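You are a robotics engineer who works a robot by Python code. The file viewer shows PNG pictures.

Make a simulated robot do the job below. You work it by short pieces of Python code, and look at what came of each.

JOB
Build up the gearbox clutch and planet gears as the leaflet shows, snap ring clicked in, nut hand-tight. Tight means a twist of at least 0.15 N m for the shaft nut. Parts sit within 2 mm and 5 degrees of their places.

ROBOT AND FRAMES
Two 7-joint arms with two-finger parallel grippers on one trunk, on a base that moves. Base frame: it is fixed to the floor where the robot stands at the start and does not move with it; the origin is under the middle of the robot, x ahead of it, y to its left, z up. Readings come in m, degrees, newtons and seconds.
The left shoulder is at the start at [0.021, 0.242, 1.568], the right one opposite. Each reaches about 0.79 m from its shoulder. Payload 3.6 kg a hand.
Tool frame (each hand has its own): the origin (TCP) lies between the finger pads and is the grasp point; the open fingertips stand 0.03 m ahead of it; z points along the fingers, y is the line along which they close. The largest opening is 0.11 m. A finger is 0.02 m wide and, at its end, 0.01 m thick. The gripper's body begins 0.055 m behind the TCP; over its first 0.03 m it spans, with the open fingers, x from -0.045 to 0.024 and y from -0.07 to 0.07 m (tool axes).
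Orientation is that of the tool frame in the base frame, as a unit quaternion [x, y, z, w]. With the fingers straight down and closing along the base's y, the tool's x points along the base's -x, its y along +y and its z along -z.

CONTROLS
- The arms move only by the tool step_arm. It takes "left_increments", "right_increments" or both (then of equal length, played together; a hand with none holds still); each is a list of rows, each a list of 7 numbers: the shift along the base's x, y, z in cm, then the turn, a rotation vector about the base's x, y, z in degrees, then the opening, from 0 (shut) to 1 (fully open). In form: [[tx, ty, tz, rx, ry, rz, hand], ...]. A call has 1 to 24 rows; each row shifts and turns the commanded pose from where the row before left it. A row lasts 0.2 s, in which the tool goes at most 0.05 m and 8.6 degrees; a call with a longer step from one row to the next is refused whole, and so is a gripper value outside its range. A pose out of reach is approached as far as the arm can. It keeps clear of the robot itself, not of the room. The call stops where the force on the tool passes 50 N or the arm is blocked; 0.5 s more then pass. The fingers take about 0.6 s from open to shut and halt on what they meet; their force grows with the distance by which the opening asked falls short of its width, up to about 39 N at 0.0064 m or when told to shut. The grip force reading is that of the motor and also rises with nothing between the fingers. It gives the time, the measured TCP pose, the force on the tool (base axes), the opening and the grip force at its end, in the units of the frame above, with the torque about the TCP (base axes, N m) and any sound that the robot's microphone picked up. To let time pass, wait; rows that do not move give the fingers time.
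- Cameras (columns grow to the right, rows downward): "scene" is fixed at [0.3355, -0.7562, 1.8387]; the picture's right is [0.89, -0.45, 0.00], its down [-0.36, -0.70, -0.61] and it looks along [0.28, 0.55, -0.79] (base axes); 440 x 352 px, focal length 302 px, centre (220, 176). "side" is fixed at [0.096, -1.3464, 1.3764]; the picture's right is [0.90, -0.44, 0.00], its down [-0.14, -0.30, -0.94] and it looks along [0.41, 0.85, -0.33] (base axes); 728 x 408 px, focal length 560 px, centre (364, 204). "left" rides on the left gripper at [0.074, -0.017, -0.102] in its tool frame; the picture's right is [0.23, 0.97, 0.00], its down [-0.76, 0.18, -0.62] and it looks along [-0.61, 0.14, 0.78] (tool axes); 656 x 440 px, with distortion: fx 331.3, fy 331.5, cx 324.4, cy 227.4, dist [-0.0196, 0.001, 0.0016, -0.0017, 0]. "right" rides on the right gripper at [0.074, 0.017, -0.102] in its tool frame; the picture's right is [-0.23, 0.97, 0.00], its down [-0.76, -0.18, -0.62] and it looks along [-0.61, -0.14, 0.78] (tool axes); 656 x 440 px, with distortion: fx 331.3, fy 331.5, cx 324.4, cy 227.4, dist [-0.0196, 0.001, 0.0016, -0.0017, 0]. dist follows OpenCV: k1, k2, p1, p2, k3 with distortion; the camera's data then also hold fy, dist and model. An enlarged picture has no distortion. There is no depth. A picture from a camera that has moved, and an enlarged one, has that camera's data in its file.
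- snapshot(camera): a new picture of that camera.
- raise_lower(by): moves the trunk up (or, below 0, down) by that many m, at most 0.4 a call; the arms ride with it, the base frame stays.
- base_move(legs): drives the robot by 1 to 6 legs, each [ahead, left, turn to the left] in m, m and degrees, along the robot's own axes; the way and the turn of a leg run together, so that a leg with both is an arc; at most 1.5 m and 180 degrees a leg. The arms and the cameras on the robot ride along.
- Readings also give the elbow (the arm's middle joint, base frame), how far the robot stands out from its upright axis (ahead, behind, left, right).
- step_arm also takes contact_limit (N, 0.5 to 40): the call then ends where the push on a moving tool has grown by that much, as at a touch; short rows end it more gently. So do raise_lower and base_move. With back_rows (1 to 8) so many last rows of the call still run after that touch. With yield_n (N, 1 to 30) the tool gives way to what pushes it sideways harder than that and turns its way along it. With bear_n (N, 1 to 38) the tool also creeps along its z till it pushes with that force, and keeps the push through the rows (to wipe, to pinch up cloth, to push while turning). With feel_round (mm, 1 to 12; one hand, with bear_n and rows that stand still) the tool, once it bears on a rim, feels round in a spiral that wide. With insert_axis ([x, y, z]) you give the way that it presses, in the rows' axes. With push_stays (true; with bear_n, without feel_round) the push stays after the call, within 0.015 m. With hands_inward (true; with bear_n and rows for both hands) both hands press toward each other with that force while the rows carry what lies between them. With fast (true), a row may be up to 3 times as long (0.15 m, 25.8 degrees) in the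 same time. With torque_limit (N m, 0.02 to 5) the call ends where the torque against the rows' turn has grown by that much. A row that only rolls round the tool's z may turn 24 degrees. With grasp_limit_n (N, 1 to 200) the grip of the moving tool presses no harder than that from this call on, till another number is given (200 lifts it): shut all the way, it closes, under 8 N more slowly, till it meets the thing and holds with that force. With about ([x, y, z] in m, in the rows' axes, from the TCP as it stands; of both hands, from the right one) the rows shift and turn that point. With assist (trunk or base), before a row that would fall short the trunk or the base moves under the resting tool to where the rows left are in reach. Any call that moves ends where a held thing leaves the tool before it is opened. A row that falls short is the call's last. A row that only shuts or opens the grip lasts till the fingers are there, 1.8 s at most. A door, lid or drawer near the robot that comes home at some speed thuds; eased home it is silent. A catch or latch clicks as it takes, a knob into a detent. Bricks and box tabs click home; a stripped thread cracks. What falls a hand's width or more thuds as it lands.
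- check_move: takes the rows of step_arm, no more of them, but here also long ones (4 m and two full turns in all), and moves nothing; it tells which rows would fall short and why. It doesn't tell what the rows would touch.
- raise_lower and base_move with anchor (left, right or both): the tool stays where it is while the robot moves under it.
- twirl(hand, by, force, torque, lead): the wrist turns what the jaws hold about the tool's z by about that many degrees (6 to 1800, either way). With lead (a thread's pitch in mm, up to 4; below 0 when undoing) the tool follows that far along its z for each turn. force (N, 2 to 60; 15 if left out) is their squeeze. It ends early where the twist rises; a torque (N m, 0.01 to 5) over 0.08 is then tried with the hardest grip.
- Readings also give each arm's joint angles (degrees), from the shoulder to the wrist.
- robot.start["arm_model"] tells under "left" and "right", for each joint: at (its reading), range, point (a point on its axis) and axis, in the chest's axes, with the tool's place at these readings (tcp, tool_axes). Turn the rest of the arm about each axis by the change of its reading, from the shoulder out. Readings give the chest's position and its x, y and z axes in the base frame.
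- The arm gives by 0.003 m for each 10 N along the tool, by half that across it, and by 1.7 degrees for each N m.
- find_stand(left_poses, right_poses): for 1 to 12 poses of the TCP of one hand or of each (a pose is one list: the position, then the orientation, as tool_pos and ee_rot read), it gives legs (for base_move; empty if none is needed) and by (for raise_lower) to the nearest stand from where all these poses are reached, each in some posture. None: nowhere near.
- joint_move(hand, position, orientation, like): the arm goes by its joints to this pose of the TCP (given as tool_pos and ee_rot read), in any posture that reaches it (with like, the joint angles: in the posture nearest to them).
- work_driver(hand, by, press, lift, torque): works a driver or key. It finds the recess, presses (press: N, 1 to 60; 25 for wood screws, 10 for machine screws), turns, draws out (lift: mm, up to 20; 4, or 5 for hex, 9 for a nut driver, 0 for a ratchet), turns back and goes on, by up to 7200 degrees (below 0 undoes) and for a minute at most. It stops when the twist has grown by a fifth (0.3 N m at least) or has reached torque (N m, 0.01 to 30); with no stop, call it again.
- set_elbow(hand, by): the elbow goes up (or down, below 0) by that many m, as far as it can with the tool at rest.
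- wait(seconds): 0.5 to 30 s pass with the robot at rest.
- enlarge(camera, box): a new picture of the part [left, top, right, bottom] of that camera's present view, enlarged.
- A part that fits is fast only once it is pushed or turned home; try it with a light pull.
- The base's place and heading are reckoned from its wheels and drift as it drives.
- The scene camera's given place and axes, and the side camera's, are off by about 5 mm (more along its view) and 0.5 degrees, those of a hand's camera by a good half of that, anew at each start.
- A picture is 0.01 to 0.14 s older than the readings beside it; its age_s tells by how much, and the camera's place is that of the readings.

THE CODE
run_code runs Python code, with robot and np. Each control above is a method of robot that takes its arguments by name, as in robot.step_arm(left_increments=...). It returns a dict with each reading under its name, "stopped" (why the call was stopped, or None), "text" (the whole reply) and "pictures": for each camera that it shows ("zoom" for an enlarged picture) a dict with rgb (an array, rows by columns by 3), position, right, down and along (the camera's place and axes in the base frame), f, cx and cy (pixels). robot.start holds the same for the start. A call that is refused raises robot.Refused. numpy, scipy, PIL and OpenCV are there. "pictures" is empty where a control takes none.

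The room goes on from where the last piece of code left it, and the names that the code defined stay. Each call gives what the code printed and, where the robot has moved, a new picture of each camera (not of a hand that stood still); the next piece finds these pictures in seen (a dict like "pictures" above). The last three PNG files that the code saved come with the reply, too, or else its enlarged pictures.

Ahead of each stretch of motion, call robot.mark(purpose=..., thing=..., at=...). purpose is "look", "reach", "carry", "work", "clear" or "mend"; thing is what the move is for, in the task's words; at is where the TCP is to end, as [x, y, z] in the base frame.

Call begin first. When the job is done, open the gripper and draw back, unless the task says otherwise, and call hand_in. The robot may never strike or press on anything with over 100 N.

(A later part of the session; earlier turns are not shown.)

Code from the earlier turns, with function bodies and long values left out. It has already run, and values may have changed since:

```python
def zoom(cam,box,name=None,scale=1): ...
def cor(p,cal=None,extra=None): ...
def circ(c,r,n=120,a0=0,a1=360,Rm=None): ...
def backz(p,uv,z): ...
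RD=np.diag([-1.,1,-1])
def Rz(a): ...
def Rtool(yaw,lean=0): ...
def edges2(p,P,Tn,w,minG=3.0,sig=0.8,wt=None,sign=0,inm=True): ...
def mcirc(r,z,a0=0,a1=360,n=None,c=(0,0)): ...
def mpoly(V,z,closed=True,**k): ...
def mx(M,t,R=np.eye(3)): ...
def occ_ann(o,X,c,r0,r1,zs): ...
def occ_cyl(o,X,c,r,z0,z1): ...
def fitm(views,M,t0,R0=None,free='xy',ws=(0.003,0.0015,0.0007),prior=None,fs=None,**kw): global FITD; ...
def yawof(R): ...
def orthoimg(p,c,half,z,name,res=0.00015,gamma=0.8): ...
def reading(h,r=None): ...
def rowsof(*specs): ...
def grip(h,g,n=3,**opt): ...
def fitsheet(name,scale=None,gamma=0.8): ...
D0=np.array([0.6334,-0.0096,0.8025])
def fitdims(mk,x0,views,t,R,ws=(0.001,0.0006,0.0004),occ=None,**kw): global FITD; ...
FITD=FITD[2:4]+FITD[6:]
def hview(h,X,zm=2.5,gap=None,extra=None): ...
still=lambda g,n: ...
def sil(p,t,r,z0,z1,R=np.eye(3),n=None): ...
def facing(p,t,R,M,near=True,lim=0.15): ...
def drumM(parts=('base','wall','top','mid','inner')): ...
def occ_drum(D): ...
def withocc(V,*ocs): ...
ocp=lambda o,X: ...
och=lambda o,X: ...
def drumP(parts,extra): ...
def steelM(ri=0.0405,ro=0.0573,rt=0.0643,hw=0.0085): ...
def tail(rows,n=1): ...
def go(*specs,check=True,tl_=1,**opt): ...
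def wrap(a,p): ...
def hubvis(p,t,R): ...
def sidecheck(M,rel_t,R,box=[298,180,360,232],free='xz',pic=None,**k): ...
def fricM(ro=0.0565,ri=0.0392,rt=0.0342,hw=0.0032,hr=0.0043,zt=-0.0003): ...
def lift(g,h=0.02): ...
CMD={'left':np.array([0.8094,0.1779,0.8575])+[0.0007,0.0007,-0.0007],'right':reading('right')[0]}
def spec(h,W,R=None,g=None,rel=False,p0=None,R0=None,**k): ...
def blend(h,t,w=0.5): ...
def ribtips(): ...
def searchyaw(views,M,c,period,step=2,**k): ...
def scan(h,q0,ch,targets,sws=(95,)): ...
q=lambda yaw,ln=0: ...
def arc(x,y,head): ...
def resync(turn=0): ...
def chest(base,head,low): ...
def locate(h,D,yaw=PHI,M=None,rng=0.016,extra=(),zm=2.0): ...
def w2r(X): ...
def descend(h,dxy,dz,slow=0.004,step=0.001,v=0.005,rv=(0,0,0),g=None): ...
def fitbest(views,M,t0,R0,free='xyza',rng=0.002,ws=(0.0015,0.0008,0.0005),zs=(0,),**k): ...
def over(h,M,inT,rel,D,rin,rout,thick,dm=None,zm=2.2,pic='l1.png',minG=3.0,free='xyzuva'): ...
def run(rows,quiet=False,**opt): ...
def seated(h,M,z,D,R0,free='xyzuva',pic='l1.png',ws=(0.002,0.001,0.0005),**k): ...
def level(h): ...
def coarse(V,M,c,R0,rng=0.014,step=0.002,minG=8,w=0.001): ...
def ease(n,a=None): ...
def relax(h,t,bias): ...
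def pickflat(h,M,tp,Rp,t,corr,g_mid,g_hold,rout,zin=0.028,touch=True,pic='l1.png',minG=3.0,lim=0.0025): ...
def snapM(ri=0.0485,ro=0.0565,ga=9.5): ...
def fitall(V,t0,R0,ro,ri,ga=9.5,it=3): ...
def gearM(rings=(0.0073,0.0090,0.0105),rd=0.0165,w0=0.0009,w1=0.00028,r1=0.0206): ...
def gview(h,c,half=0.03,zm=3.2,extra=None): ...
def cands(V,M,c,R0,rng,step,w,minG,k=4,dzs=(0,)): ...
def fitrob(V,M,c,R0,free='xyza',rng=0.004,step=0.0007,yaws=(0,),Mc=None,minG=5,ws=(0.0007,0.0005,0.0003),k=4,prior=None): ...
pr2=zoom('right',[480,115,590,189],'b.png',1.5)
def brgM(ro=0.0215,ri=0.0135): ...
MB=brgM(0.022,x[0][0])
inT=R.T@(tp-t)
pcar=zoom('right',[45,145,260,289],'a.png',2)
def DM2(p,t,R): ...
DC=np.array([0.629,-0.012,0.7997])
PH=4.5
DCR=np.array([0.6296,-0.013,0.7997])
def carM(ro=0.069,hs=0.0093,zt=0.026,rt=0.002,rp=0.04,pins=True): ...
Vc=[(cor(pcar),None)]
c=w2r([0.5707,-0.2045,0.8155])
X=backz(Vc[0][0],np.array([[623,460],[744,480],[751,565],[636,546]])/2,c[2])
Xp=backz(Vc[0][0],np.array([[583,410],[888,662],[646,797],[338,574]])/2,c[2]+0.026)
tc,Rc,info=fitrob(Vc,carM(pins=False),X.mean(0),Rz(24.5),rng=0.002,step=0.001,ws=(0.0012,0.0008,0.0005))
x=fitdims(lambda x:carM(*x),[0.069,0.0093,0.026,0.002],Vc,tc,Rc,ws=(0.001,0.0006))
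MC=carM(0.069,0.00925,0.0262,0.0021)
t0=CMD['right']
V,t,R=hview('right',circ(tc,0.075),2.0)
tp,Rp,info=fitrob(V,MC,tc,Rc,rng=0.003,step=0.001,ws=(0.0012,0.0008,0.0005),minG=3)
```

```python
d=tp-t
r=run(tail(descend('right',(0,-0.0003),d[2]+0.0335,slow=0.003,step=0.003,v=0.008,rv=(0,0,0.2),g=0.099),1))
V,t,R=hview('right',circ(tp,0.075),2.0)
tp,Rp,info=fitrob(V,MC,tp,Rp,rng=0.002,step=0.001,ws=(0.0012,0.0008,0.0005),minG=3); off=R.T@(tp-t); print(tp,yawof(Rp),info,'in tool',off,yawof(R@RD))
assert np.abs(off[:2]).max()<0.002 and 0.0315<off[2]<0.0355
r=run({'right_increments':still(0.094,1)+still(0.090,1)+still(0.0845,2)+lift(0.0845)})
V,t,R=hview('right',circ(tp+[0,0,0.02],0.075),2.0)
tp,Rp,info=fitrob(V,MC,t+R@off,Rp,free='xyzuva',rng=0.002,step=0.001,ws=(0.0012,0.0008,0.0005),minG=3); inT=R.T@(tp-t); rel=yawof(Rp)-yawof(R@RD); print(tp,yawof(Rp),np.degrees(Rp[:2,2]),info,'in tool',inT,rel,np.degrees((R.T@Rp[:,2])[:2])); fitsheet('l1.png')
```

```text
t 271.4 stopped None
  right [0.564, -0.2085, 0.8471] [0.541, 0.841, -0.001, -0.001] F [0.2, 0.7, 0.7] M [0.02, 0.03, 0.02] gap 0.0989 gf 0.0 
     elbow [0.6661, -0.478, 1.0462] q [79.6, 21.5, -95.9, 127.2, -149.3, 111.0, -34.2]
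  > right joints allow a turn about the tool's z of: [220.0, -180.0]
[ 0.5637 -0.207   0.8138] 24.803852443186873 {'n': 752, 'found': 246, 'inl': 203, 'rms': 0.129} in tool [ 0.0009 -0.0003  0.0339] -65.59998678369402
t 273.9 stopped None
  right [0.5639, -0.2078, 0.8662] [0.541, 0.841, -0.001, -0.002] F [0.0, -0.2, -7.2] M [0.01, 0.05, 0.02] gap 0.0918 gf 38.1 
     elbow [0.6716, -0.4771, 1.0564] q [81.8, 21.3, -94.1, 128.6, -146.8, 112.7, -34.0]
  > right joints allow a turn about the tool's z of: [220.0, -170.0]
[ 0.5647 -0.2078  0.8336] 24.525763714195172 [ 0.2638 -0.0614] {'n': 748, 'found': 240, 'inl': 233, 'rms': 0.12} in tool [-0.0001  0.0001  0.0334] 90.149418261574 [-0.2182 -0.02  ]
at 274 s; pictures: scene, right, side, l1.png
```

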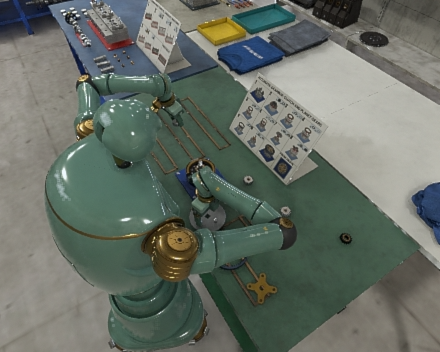

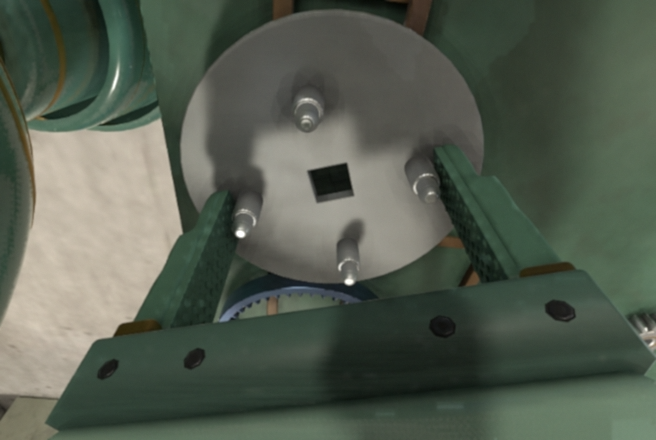

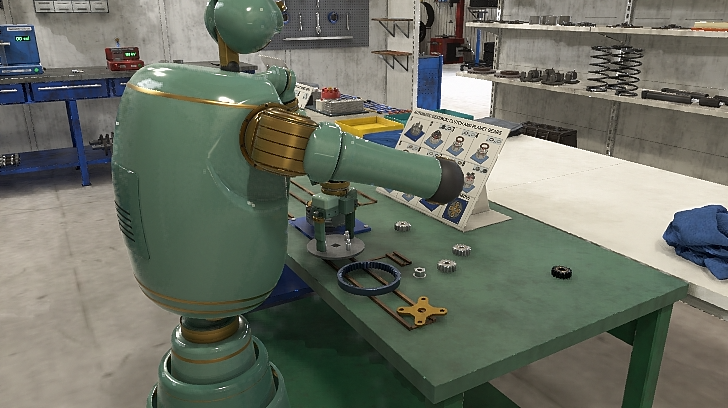

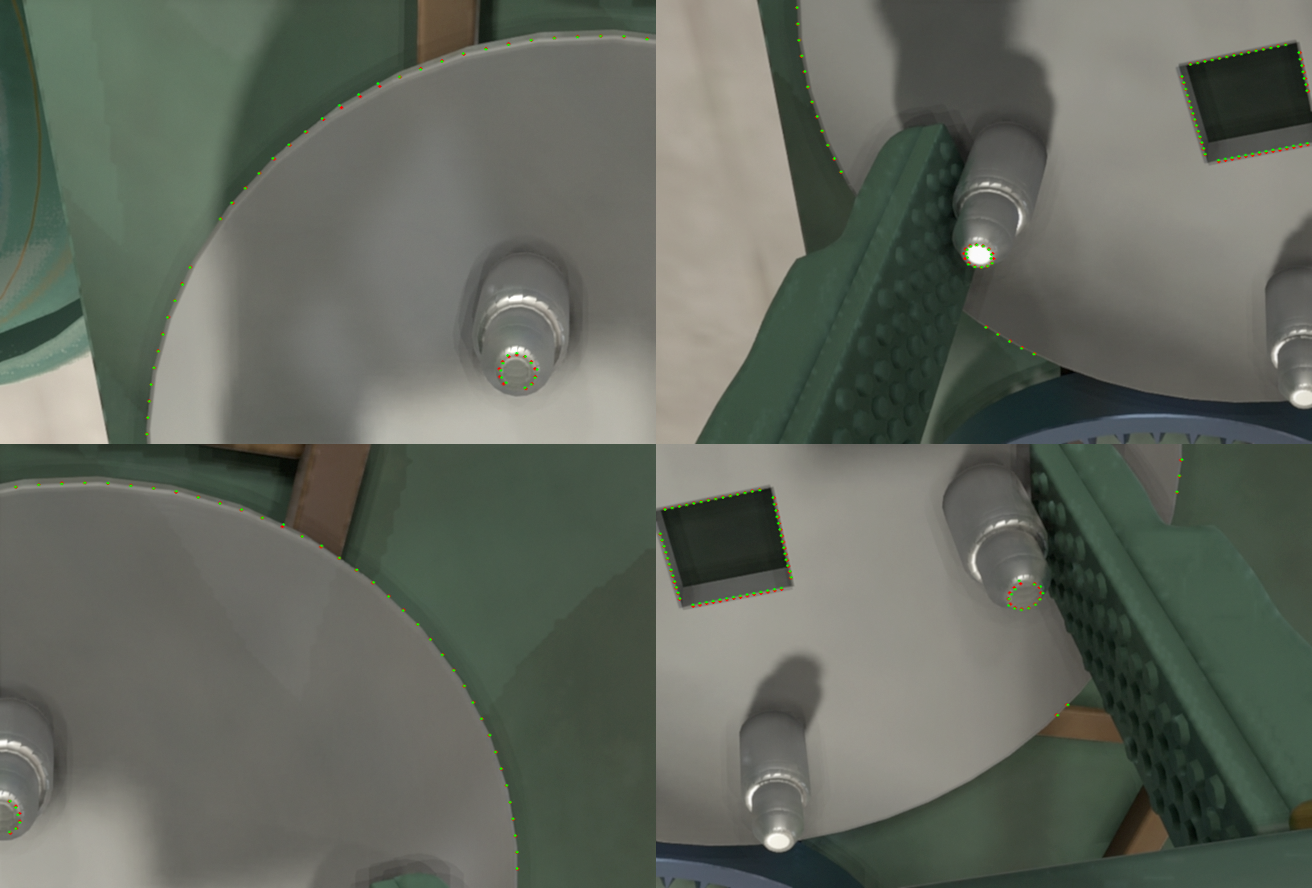

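```python
Rg=Rtool(PH-rel); tg=np.array([DCR[0],DCR[1],0.7997+0.135])-Rg@inT; print(tg,PH-rel)
robot.mark(purpose='carry',thing='carrier',at=[float(tg[0]),float(tg[1]),0.9135])
t0=CMD['right']
r=go(spec('right',[[t0[0]+0.004,t0[1]+0.012,0.92],[0.59,-0.125,0.973],[tg[0],tg[1],tg[2]+0.001]],R=Rg,rad=0.04,v=0.028))
def overc(pic='l1.png',free='xyzuva'):
    t,R=reading('right')
    V,t,R=hview('right',np.vstack([circ(DC+[0,0,0.01],0.12),circ(t+R@inT,0.072)]),2.0)
    sh=lambda o,X:occ_cyl(o,X,DC,0.009,t[2]-inT[2],DC[2]+0.121)
    tp,Rp,info=fitm(withocc(V,sh),MC,t+R@inT,R@RD@Rz(rel),free=free,ws=(0.001,0.0006),minG=3); print('part',tp,'yaw %.2f'%yawof(Rp),'tilt',np.degrees(Rp[:2,2]).round(2),info['inl'],info['found'],'in tool',R.T@(tp-t)); F1=list(FITD)
    ocp=lambda o,X:(X[:,2]<tp[2])&occ_ann(o,X,tp,0.0,0.0705,[tp[2],tp[2]-0.006])
    td,Rd,info=fitbest(withocc(V,ocp,occ_drum(DC)),DM2,DC,Rz(PH),minG=3.0); print('drum',td,'yaw %.2f'%yawof(Rd),info)
    globals()['FITD']=[(p,np.vstack([a,b]),np.vstack([m,n])) for (p,a,m),(q_,b,n) in zip(F1,FITD)]
    if pic: fitsheet(pic,gamma=0.8)
    print('part - drum',((tp-td)*1000).round(2),'yaw diff %.2f'%(yawof(Rp)-yawof(Rd)),'rigid',((t+R@inT-td)*1000).round(2),t,CMD['right'])
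    return tp,Rp,td,Rd,V,t,R
tp,Rp,td,Rd,V,t,R=overc()
```

```text
[ 0.6295 -0.0129  0.9681] -85.649418261574
t 277.2 stopped None
  right [0.6295, -0.0116, 0.9691] [0.68, 0.733, -0.001, 0.0] F [0.6, -0.1, -8.7] M [-0.01, 0.02, 0.0] gap 0.0918 gf 38.2 
     elbow [0.6542, -0.2997, 1.1236] q [94.6, -11.7, -82.4, 80.4, -138.2, 120.7, -34.4]
  > right joints allow a turn about the tool's z of: [220.0, -150.0]
Traceback (most recent call last):
  File "code137", line 16, in <module>
    tp,Rp,td,Rd,V,t,R=overc()
                      ~~~~~^^
  File "code137", line 9, in overc
    tp,Rp,info=fitm(withocc(V,sh),MC,t+R@inT,R@RD@Rz(rel),free=free,ws=(0.001,0.0006),minG=3); print('part',tp,'yaw %.2f'%yawof(Rp),'tilt',np.degrees(Rp[:2,2]).round(2),info['inl'],info['found'],'in tool',R.T@(tp-t)); F1=list(FITD)
               ~~~~^^^^^^^^^^^^^^^^^^^^^^^^^^^^^^^^^^^^^^^^^^^^^^^^^^^^^^^^^^^^^^^^^^^^^^^^^^
  File "code41", line 31, in f
    for oc in ocs: r=r|oc(o,X)
                       ~~^^^^^
  File "code137", line 8, in <lambda>
    sh=lambda o,X:occ_cyl(o,X,DC,0.009,t[2]-inT[2],DC[2]+0.121)
                  ~~~~~~~^^^^^^^^^^^^^^^^^^^^^^^^^^^^^^^^^^^^^^
ValueError: Number of samples, -5, must be non-negative.
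at 277 s; pictures: scene, right, side, 665_zoom.png, 666_zoom.png
```

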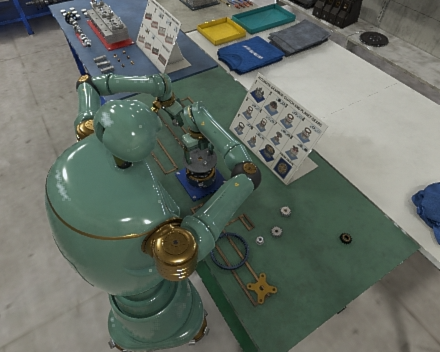

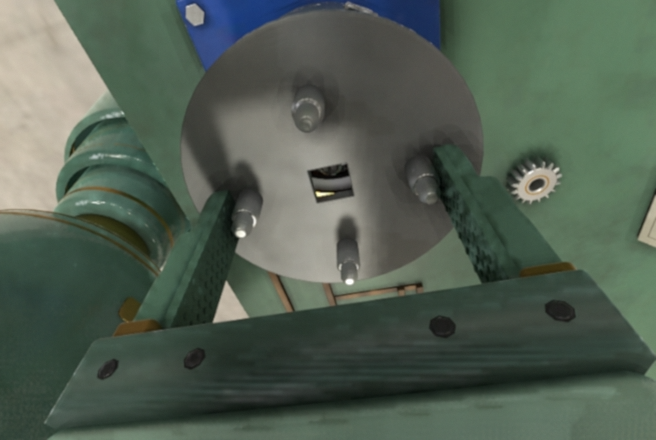

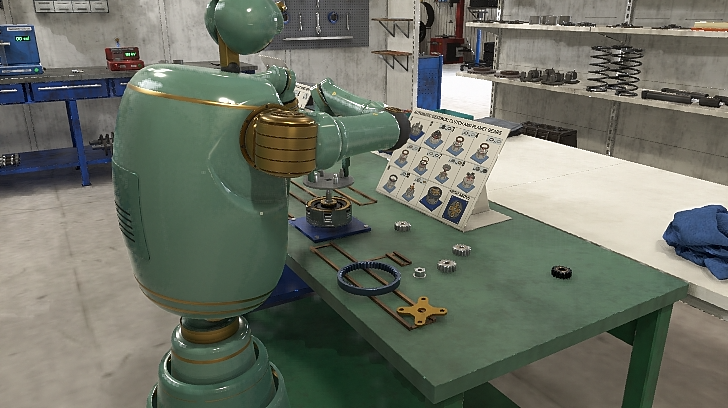

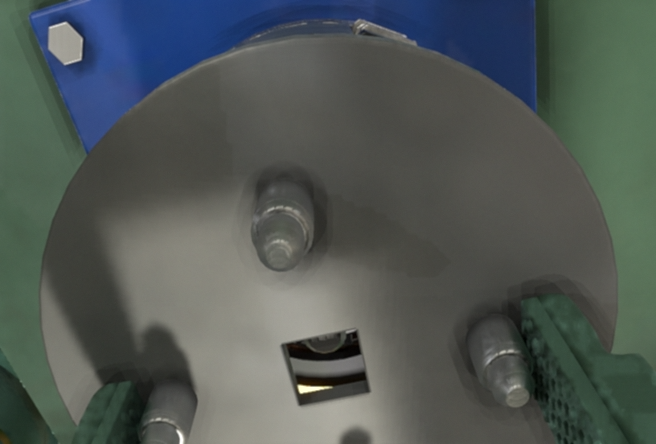

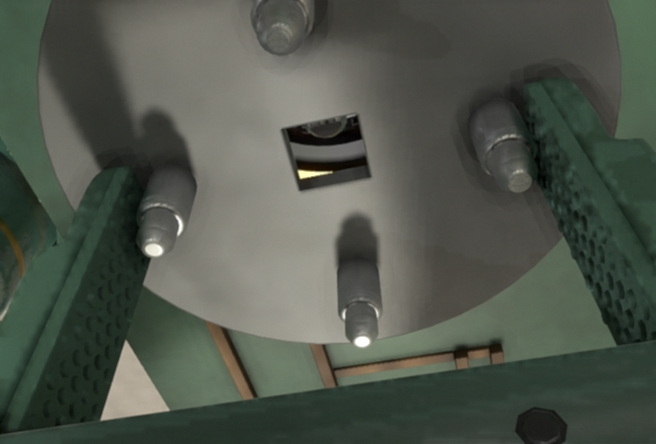

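```python
def overc(pic='l1.png',free='xyzuva',zm=2.0):
    t,R=reading('right')
    V,t,R=hview('right',np.vstack([circ(DC+[0,0,0.01],0.12),circ(t+R@inT,0.072)]),zm)
    zc=t[2]-inT[2]
    sh=lambda o,X:occ_cyl(o,X,DC,0.009,zc,DC[2]+0.121) if zc<DC[2]+0.117 else np.zeros(len(X),bool)
    tp,Rp,info=fitm(withocc(V,sh),MC,t+R@inT,R@RD@Rz(rel),free=free,ws=(0.001,0.0006),minG=3); print('part',tp,'yaw %.2f'%yawof(Rp),'tilt',np.degrees(Rp[:2,2]).round(2),info['inl'],info['found'],'in tool',R.T@(tp-t)); F1=list(FITD)
    ocp=lambda o,X:(X[:,2]<tp[2])&occ_ann(o,X,tp,0.0088,0.0705,[tp[2],tp[2]-0.006])
    td,Rd,info=fitbest(withocc(V,ocp,occ_drum(DC)),drumM(('base','top','mid')),DC,Rz(PH),minG=3.0); print('drum',td,'yaw %.2f'%yawof(Rd),info)
    globals()['FITD']=[(p,np.vstack([a,b]),np.vstack([m,n])) for (p,a,m),(q_,b,n) in zip(F1,FITD)]
    if pic: fitsheet(pic,gamma=0.8)
    print('part - drum',((tp-td)*1000).round(2),'yaw diff %.2f'%(yawof(Rp)-yawof(Rd)),'rigid',((t+R@inT-td)*1000).round(2),t,CMD['right'])
    return tp,Rp,td,Rd,V,t,R
tp,Rp,td,Rd,V,t,R=overc()
sp=cor(zoom('side',[296,165,362,205],'s.png',1.4))
ts,Rs,info=fitm([(sp,None)],np.vstack([mcirc(0.069,0,n=160),facing(sp,D0,np.eye(3),mcirc(0.069,-0.006,n=160))]),D0+(tp-td),np.eye(3),free='xy',ws=(0.0015,0.0008,0.0005)); print((ts-D0)*1000,info)
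```

```text
part [ 0.6286 -0.0129  0.9357] yaw 4.49 tilt [-0.37  0.12] 245 296 in tool [-0.0001 -0.0001  0.0336]
drum [ 0.628  -0.012   0.8009] yaw 4.42 {'n': 290, 'found': 79, 'inl': 71, 'rms': 0.104, 'd': array([-0.95, -0.03,  1.2 ]), 'sd': array([0.07, 0.09, 0.14, 0.06])}
part - drum [  0.51  -0.9  134.84] yaw diff 0.07 rigid [  0.64  -0.89 135.03] [ 0.6287 -0.0127  0.9694] [ 0.6295 -0.0129  0.9691]
[  1.4872   1.3587 134.8365] {'n': 230, 'found': 198, 'inl': 166, 'rms': 0.161, 'd': array([0.98, 2.25, 0.  , 0.  , 0.  , 0.  ]), 'sd': array([0.08, 0.11])}
at 277 s; pictures: l1.png, s.png
```

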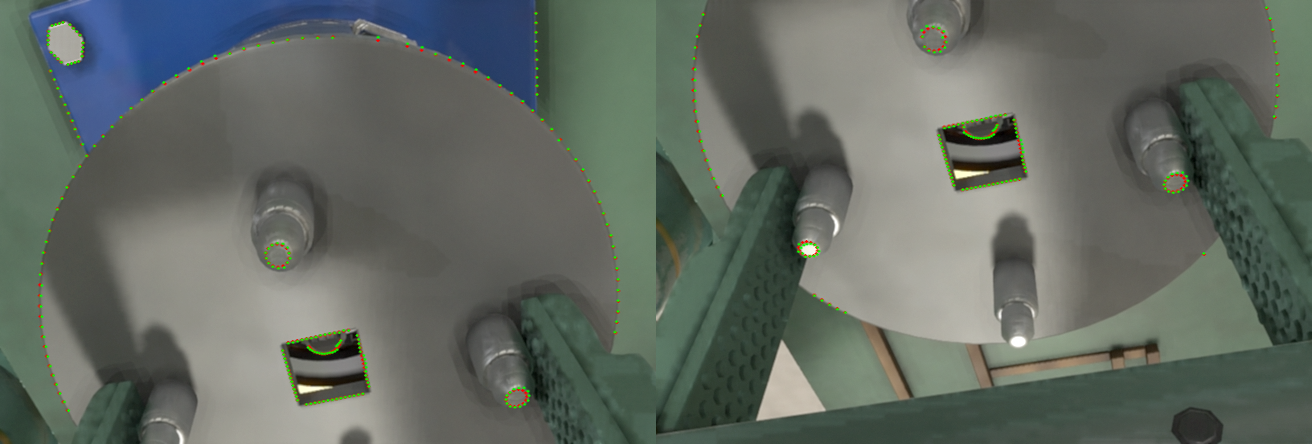

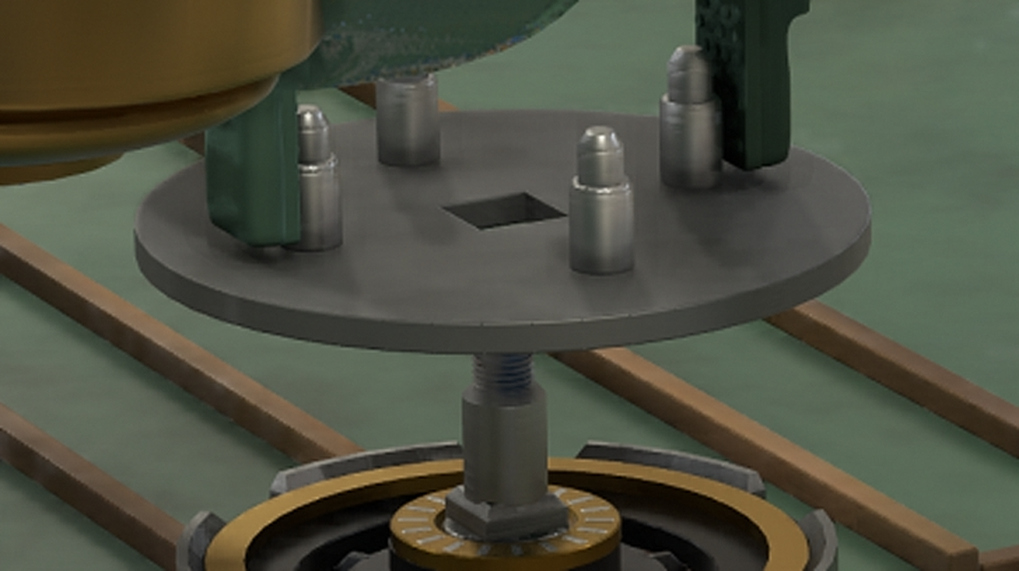

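```python
r=run(tail(descend('right',(-0.0006,0.0),-0.0255,slow=0.004,step=0.002,v=0.005),1),contact_limit=5)
tp,Rp,td,Rd,V,t,R=overc()
```

```text
t 278.9 stopped None
  right [0.6282, -0.0124, 0.9449] [0.68, 0.733, -0.001, 0.001] F [0.4, -0.2, -8.2] M [0.03, -0.02, 0.02] gap 0.0918 gf 38.8 
     elbow [0.654, -0.3008, 1.1103] q [91.8, -11.7, -84.2, 80.3, -139.2, 118.1, -33.2]
  > right joints allow a turn about the tool's z of: [220.0, -150.0]
part [ 0.6276 -0.0109  0.9105] yaw 4.50 tilt [-0.24  0.04] 144 180 in tool [-0.0001 -0.      0.0335]
drum [ 0.6279 -0.0109  0.8002] yaw 4.71 {'n': 668, 'found': 125, 'inl': 125, 'rms': 0.087, 'd': array([-1.07,  1.12,  0.51]), 'sd': array([0.04, 0.07, 0.11, 0.05])}
part - drum [ -0.28   0.   110.34] yaw diff -0.22 rigid [ -0.21   0.01 110.41] [ 0.6278 -0.0106  0.9441] [ 0.6289 -0.0129  0.9436]
at 279 s; pictures: scene, right, side, l1.png
```

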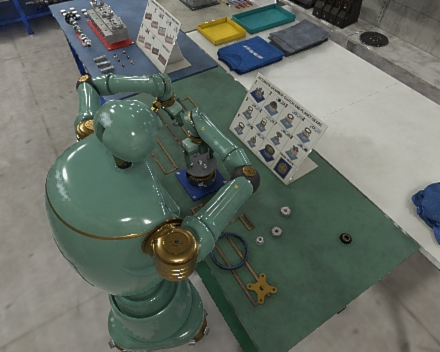

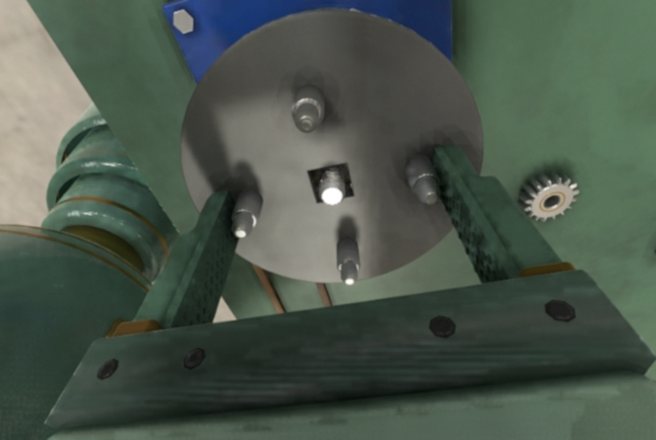

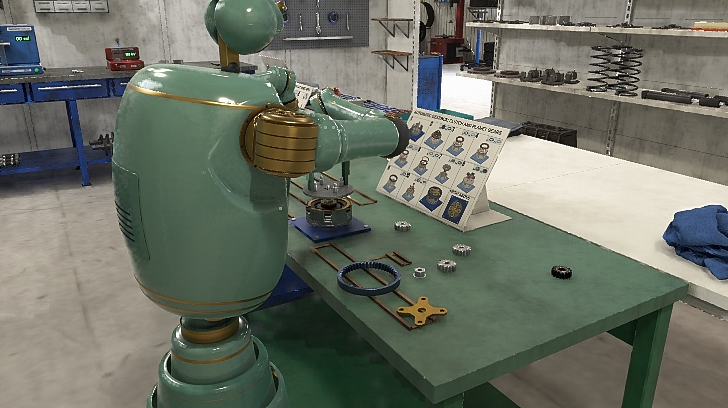

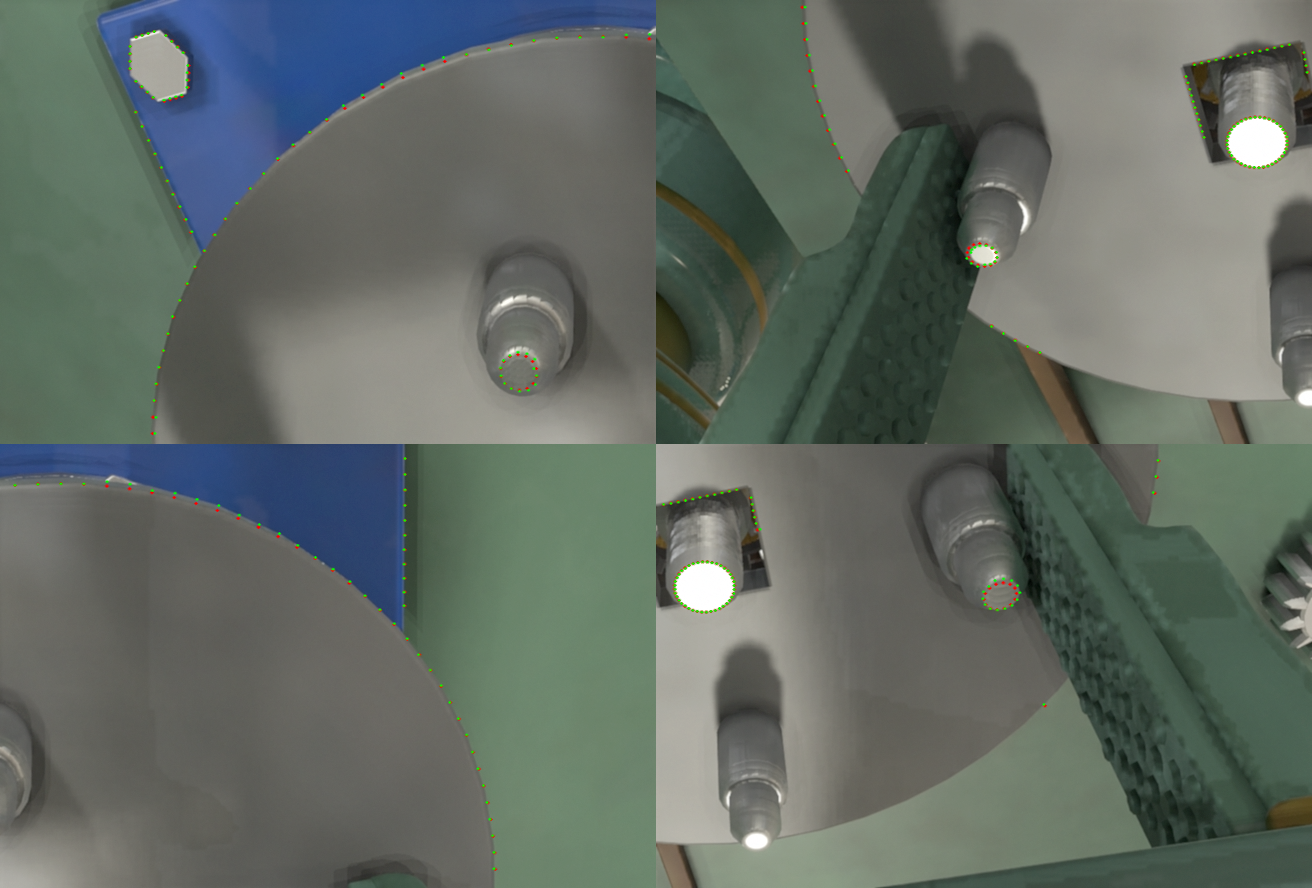

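```python
r=run(descend('right',(0.0001,0.0),-0.0345,slow=0.015,step=0.00125,v=0.004,rv=(0,0,0.1)),contact_limit=8)
tp,Rp,td,Rd,V,t,R=overc()
zoom('side',[296,180,362,220],'s.png',1.4)
```

```text
t 282.9 stopped stopped in row 17 (right hand): the force on the tool changed by as much as was asked; the commanded pose now lies on the row's line, as far along as the tool got
  right [0.6295, -0.0119, 0.9141] [0.68, 0.733, -0.001, 0.001] F [0.1, -0.1, -6.6] M [-0.01, 0.02, 0.02] gap 0.0918 gf 38.4 
     elbow [0.6501, -0.2993, 1.0929] q [88.7, -11.6, -86.4, 79.4, -140.2, 114.8, -32.2]
  > right joints allow a turn about the tool's z of: [210.0, -150.0]
  > stopped in row 17 (right hand): the force on the tool changed by as much as was asked; the commanded pose now lies on the row's line, as far along as the tool got
part [ 0.6298 -0.0118  0.8808] yaw 4.08 tilt [-0.01  0.07] 124 169 in tool [-0.0001  0.      0.0335]
drum [ 0.6294 -0.012   0.8003] yaw 4.61 {'n': 780, 'found': 122, 'inl': 116, 'rms': 0.103, 'd': array([0.43, 0.03, 0.63]), 'sd': array([0.04, 0.08, 0.09, 0.06])}
part - drum [ 0.36  0.19 80.48] yaw diff -0.53 rigid [ 0.37  0.2  80.59] [ 0.6298 -0.0115  0.9143] [ 0.629  -0.0129  0.9141]
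at 283 s; pictures: scene, right, side, l1.png, s.png
```

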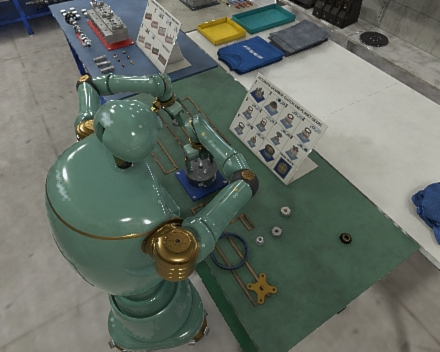

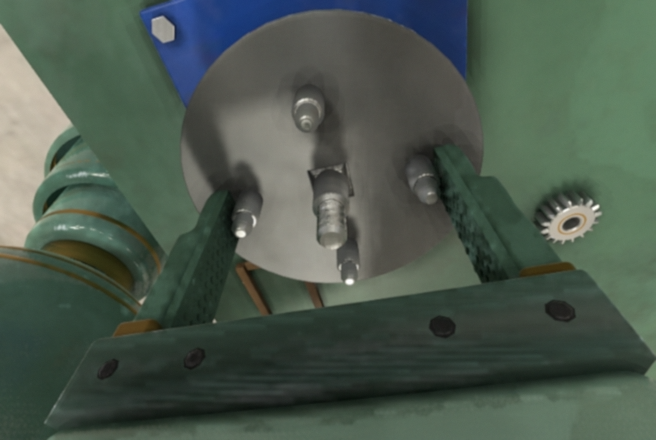

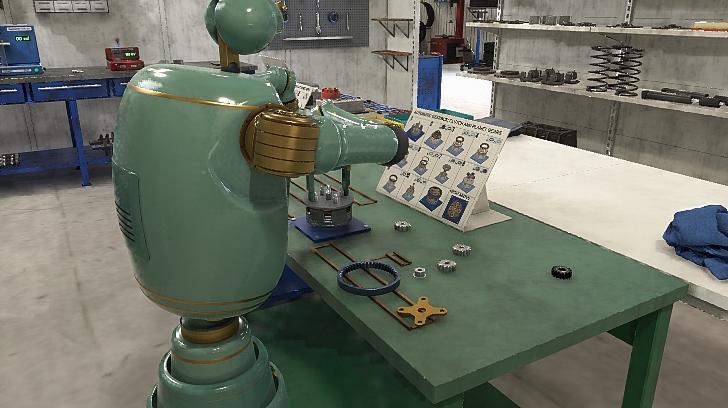

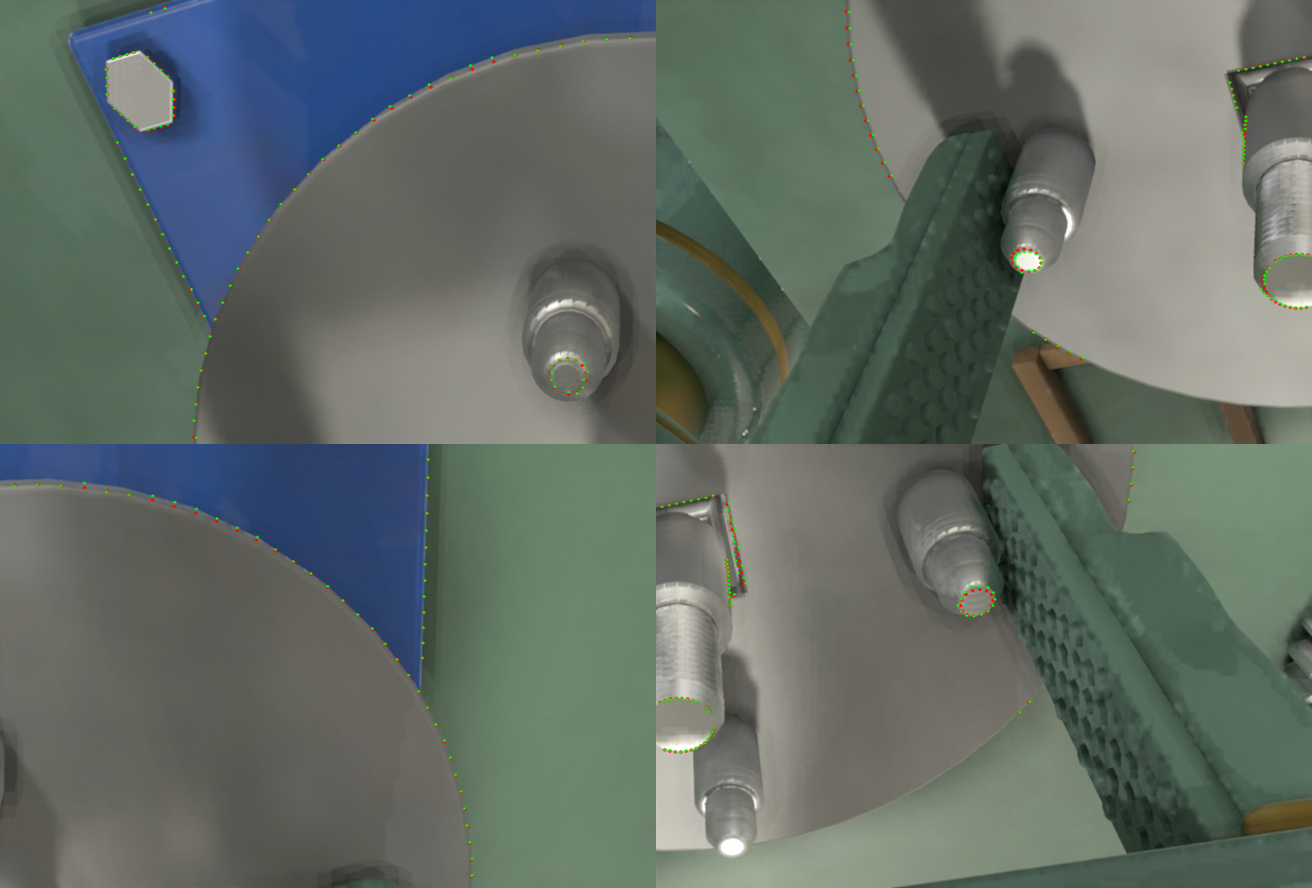

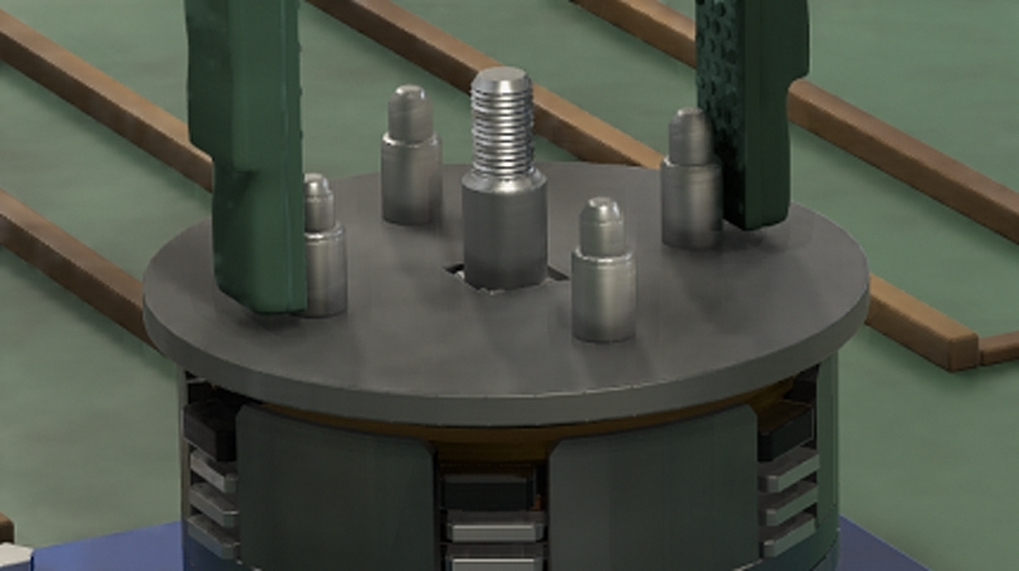

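```python
Vs=[(cor(pr2),None)]
MSUN=gearM((0.0093,0.011,0.0125),0.0165,0.00097,0.00028)
ts,Rs,info=fitrob(Vs,MSUN[48:144],np.array([0.9872,-0.5153,0.8135]),np.eye(3),free='xy',rng=0.002,step=0.0007); print(ts,info)
print(fitdims(lambda x:np.vstack([mcirc(x[0],0,n=48),mcirc(x[1],0,n=48)]),[0.011,0.0125],Vs,ts,Rs))
orthoimg(Vs[0][0],ts,0.028,ts[2],'a.png',res=0.00008,gamma=0.5)
for a in np.arange(0,22.5,1.5):
    Wd=mx(MSUN[144:],ts,Rz(a)); print(a,len(edges2(Vs[0][0],Wd[:,:3],Wd[:,3:],0.0003,minG=2)[0]),end='; ')
```

```text
[ 0.9877 -0.5156  0.8135] {'n': 96, 'found': 96, 'inl': 96, 'rms': 0.138}
(array([0.0108, 0.0125]), 96, 96, 0.039)
0.0 105; 1.5 106; 3.0 108; 4.5 101; 6.0 97; 7.5 104; 9.0 96; 10.5 112; 12.0 106; 13.5 90; 15.0 145; 16.5 182; 18.0 91; 19.5 99; 21.0 110;
at 283 s; pictures: a.png
```

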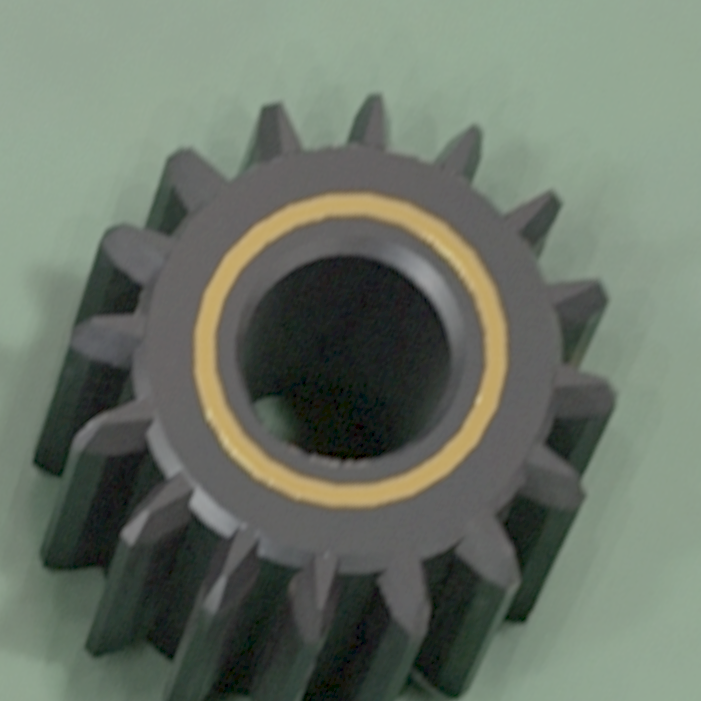

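```python
robot.mark(purpose='clear',thing='carrier',at=[0.629,-0.013,0.968])
r=run({'right_increments':[[0,0,-0.03,0,0,0,0.101/0.11]]+still(0.101,2)})
tp,Rp,td,Rd,V,t,R=overc(pic=None); CAR=(tp-td,yawof(Rp)-yawof(Rd))
ppl1=zoom('right',[520,180,620,247])
MSUN=gearM((0.0093,0.0109,0.0125),0.0165,0.00097,0.00028)
Rg=Rtool(-17.6,15); tg=ts-[0,0,0.0045]-Rg@[0,0,0.0263]; print(tg)
robot.mark(purpose='reach',thing='sun gear',at=[float(a) for a in tg])
t0=CMD['right']
sp=spec('right',[[t0[0],t0[1],0.968],[0.70,-0.14,0.968],[tg[0]-0.04,tg[1]+0.04,0.895],tg+[-0.003,0.001,0.026]],R=Rg,g=0.056,rad=0.03,v=0.042,gwin=(0.2,0.8),rwin=(0.12,0.95))
rows=rowsof(sp); n=len(rows['right_increments']); print(n)
ext=rows['right_increments']+[[0.3,-0.1,-2.6,0,0,0,0.5]]
print(robot.check_move(right_increments=[[float(a) for a in r_] for r_ in ext[:24]])['text'])
```

```text
t 283.9 stopped None
  right [0.6285, -0.0101, 0.9146] [0.68, 0.733, -0.002, 0.0] F [-0.1, -1.2, 0.2] M [0.02, -0.02, 0.0] gap 0.1014 gf 0.0 
     elbow [0.653, -0.3007, 1.0929] q [88.7, -11.6, -86.4, 79.6, -140.1, 114.8, -32.1]
  > right joints allow a turn about the tool's z of: [210.0, -150.0]
part [ 0.6286 -0.0125  0.8809] yaw 4.49 tilt [-0.33 -0.26] 131 165 in tool [0.0001 0.0009 0.0336]
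drum [ 0.6284 -0.0126  0.8005] yaw 4.47 {'n': 780, 'found': 116, 'inl': 109, 'rms': 0.102, 'd': array([-0.64, -0.62,  0.83]), 'sd': array([0.04, 0.09, 0.09, 0.06])}
part - drum [ 0.26  0.11 80.32] yaw diff 0.02 rigid [-0.52 -0.16 80.52] [ 0.6278 -0.0126  0.9145] [ 0.629  -0.0129  0.9138]
[ 0.9812 -0.5136  0.8344]
22
every row is in reach
at 284 s; pictures: scene, right, side, 691_zoom.png, 692_zoom.png, 693_zoom.png
```

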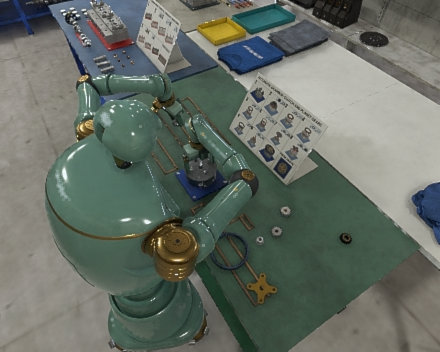

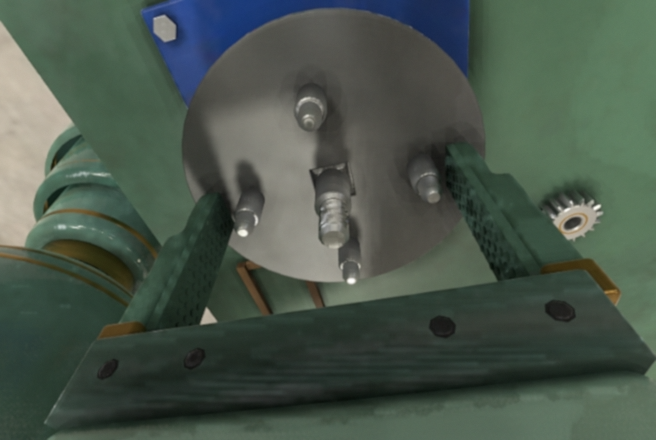

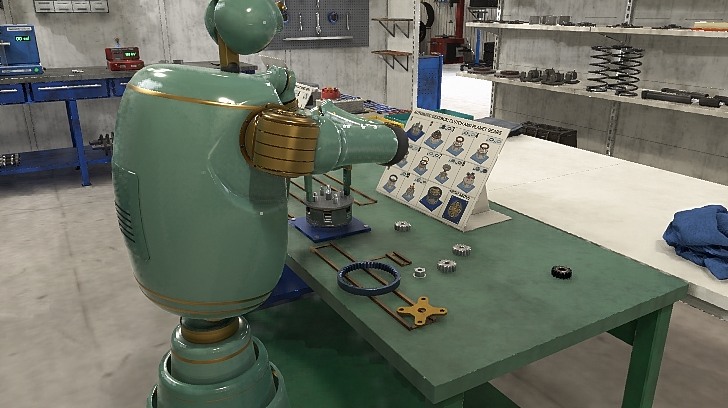

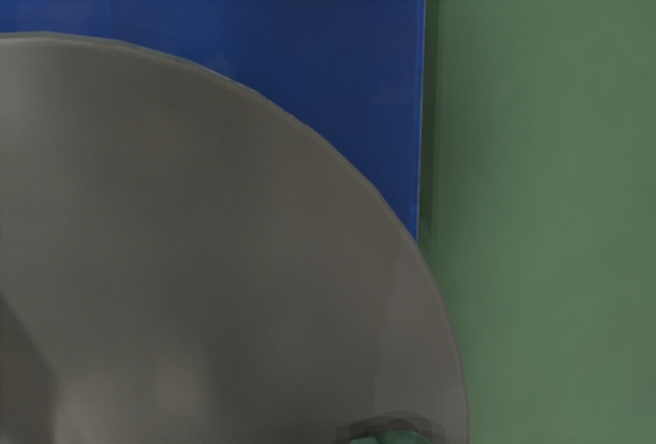

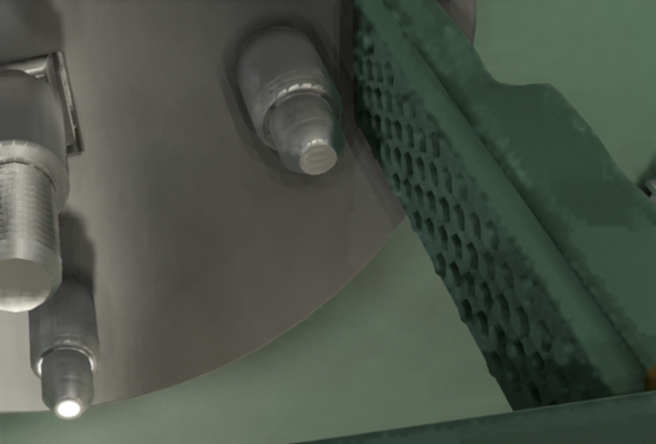

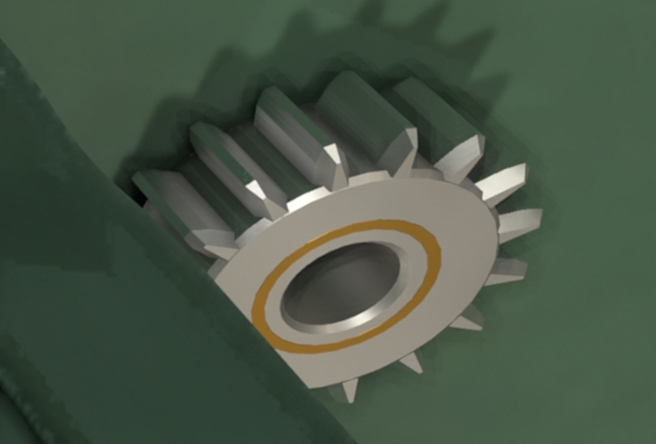

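```python
r=go(sp)
V,t,R=gview('right',ts)
tp,Rp,info=fitrob(V,MSUN,ts,Rz(16.2),Mc=MSUN[48:144],minG=2.5,rng=0.005); print(tp,yawof(Rp),info,'in tool',R.T@(tp-t),t,CMD['right'])
x=fitdims(lambda x:gearM(x[:3],x[3],x[4],x[5]),[0.0093,0.0109,0.0125,0.0165,0.00097,0.00028],V,tp,Rp,ws=(0.0005,0.0003),minG=2.5); print(x[0]*1000,x[1:])
fitsheet('l1.png',scale=2,gamma=0.5)
```

```text
t 288.7 stopped None
  right [0.9767, -0.5135, 0.8607] [0.152, 0.98, -0.02, 0.127] F [-0.1, 0.4, -0.4] M [-0.01, 0.03, 0.0] gap 0.0564 gf 0.0 
     elbow [0.6586, -0.5736, 1.1102] q [93.0, 39.8, -98.8, 51.2, -117.5, 76.4, -159.3]
  > right joints allow a turn about the tool's z of: [350.0, -10.0]
[ 0.9874 -0.5155  0.8149] 15.835811273225271 {'n': 368, 'found': 333, 'inl': 333, 'rms': 0.081} in tool [ 0.0016 -0.0003  0.0484] [ 0.9772 -0.512   0.8621] [ 0.9782 -0.5126  0.8604]
[ 9.2708 10.903  12.5957 16.4489  0.9504  0.291 ] (336, 336, 0.039)
at 289 s; pictures: scene, right, side, l1.png
```

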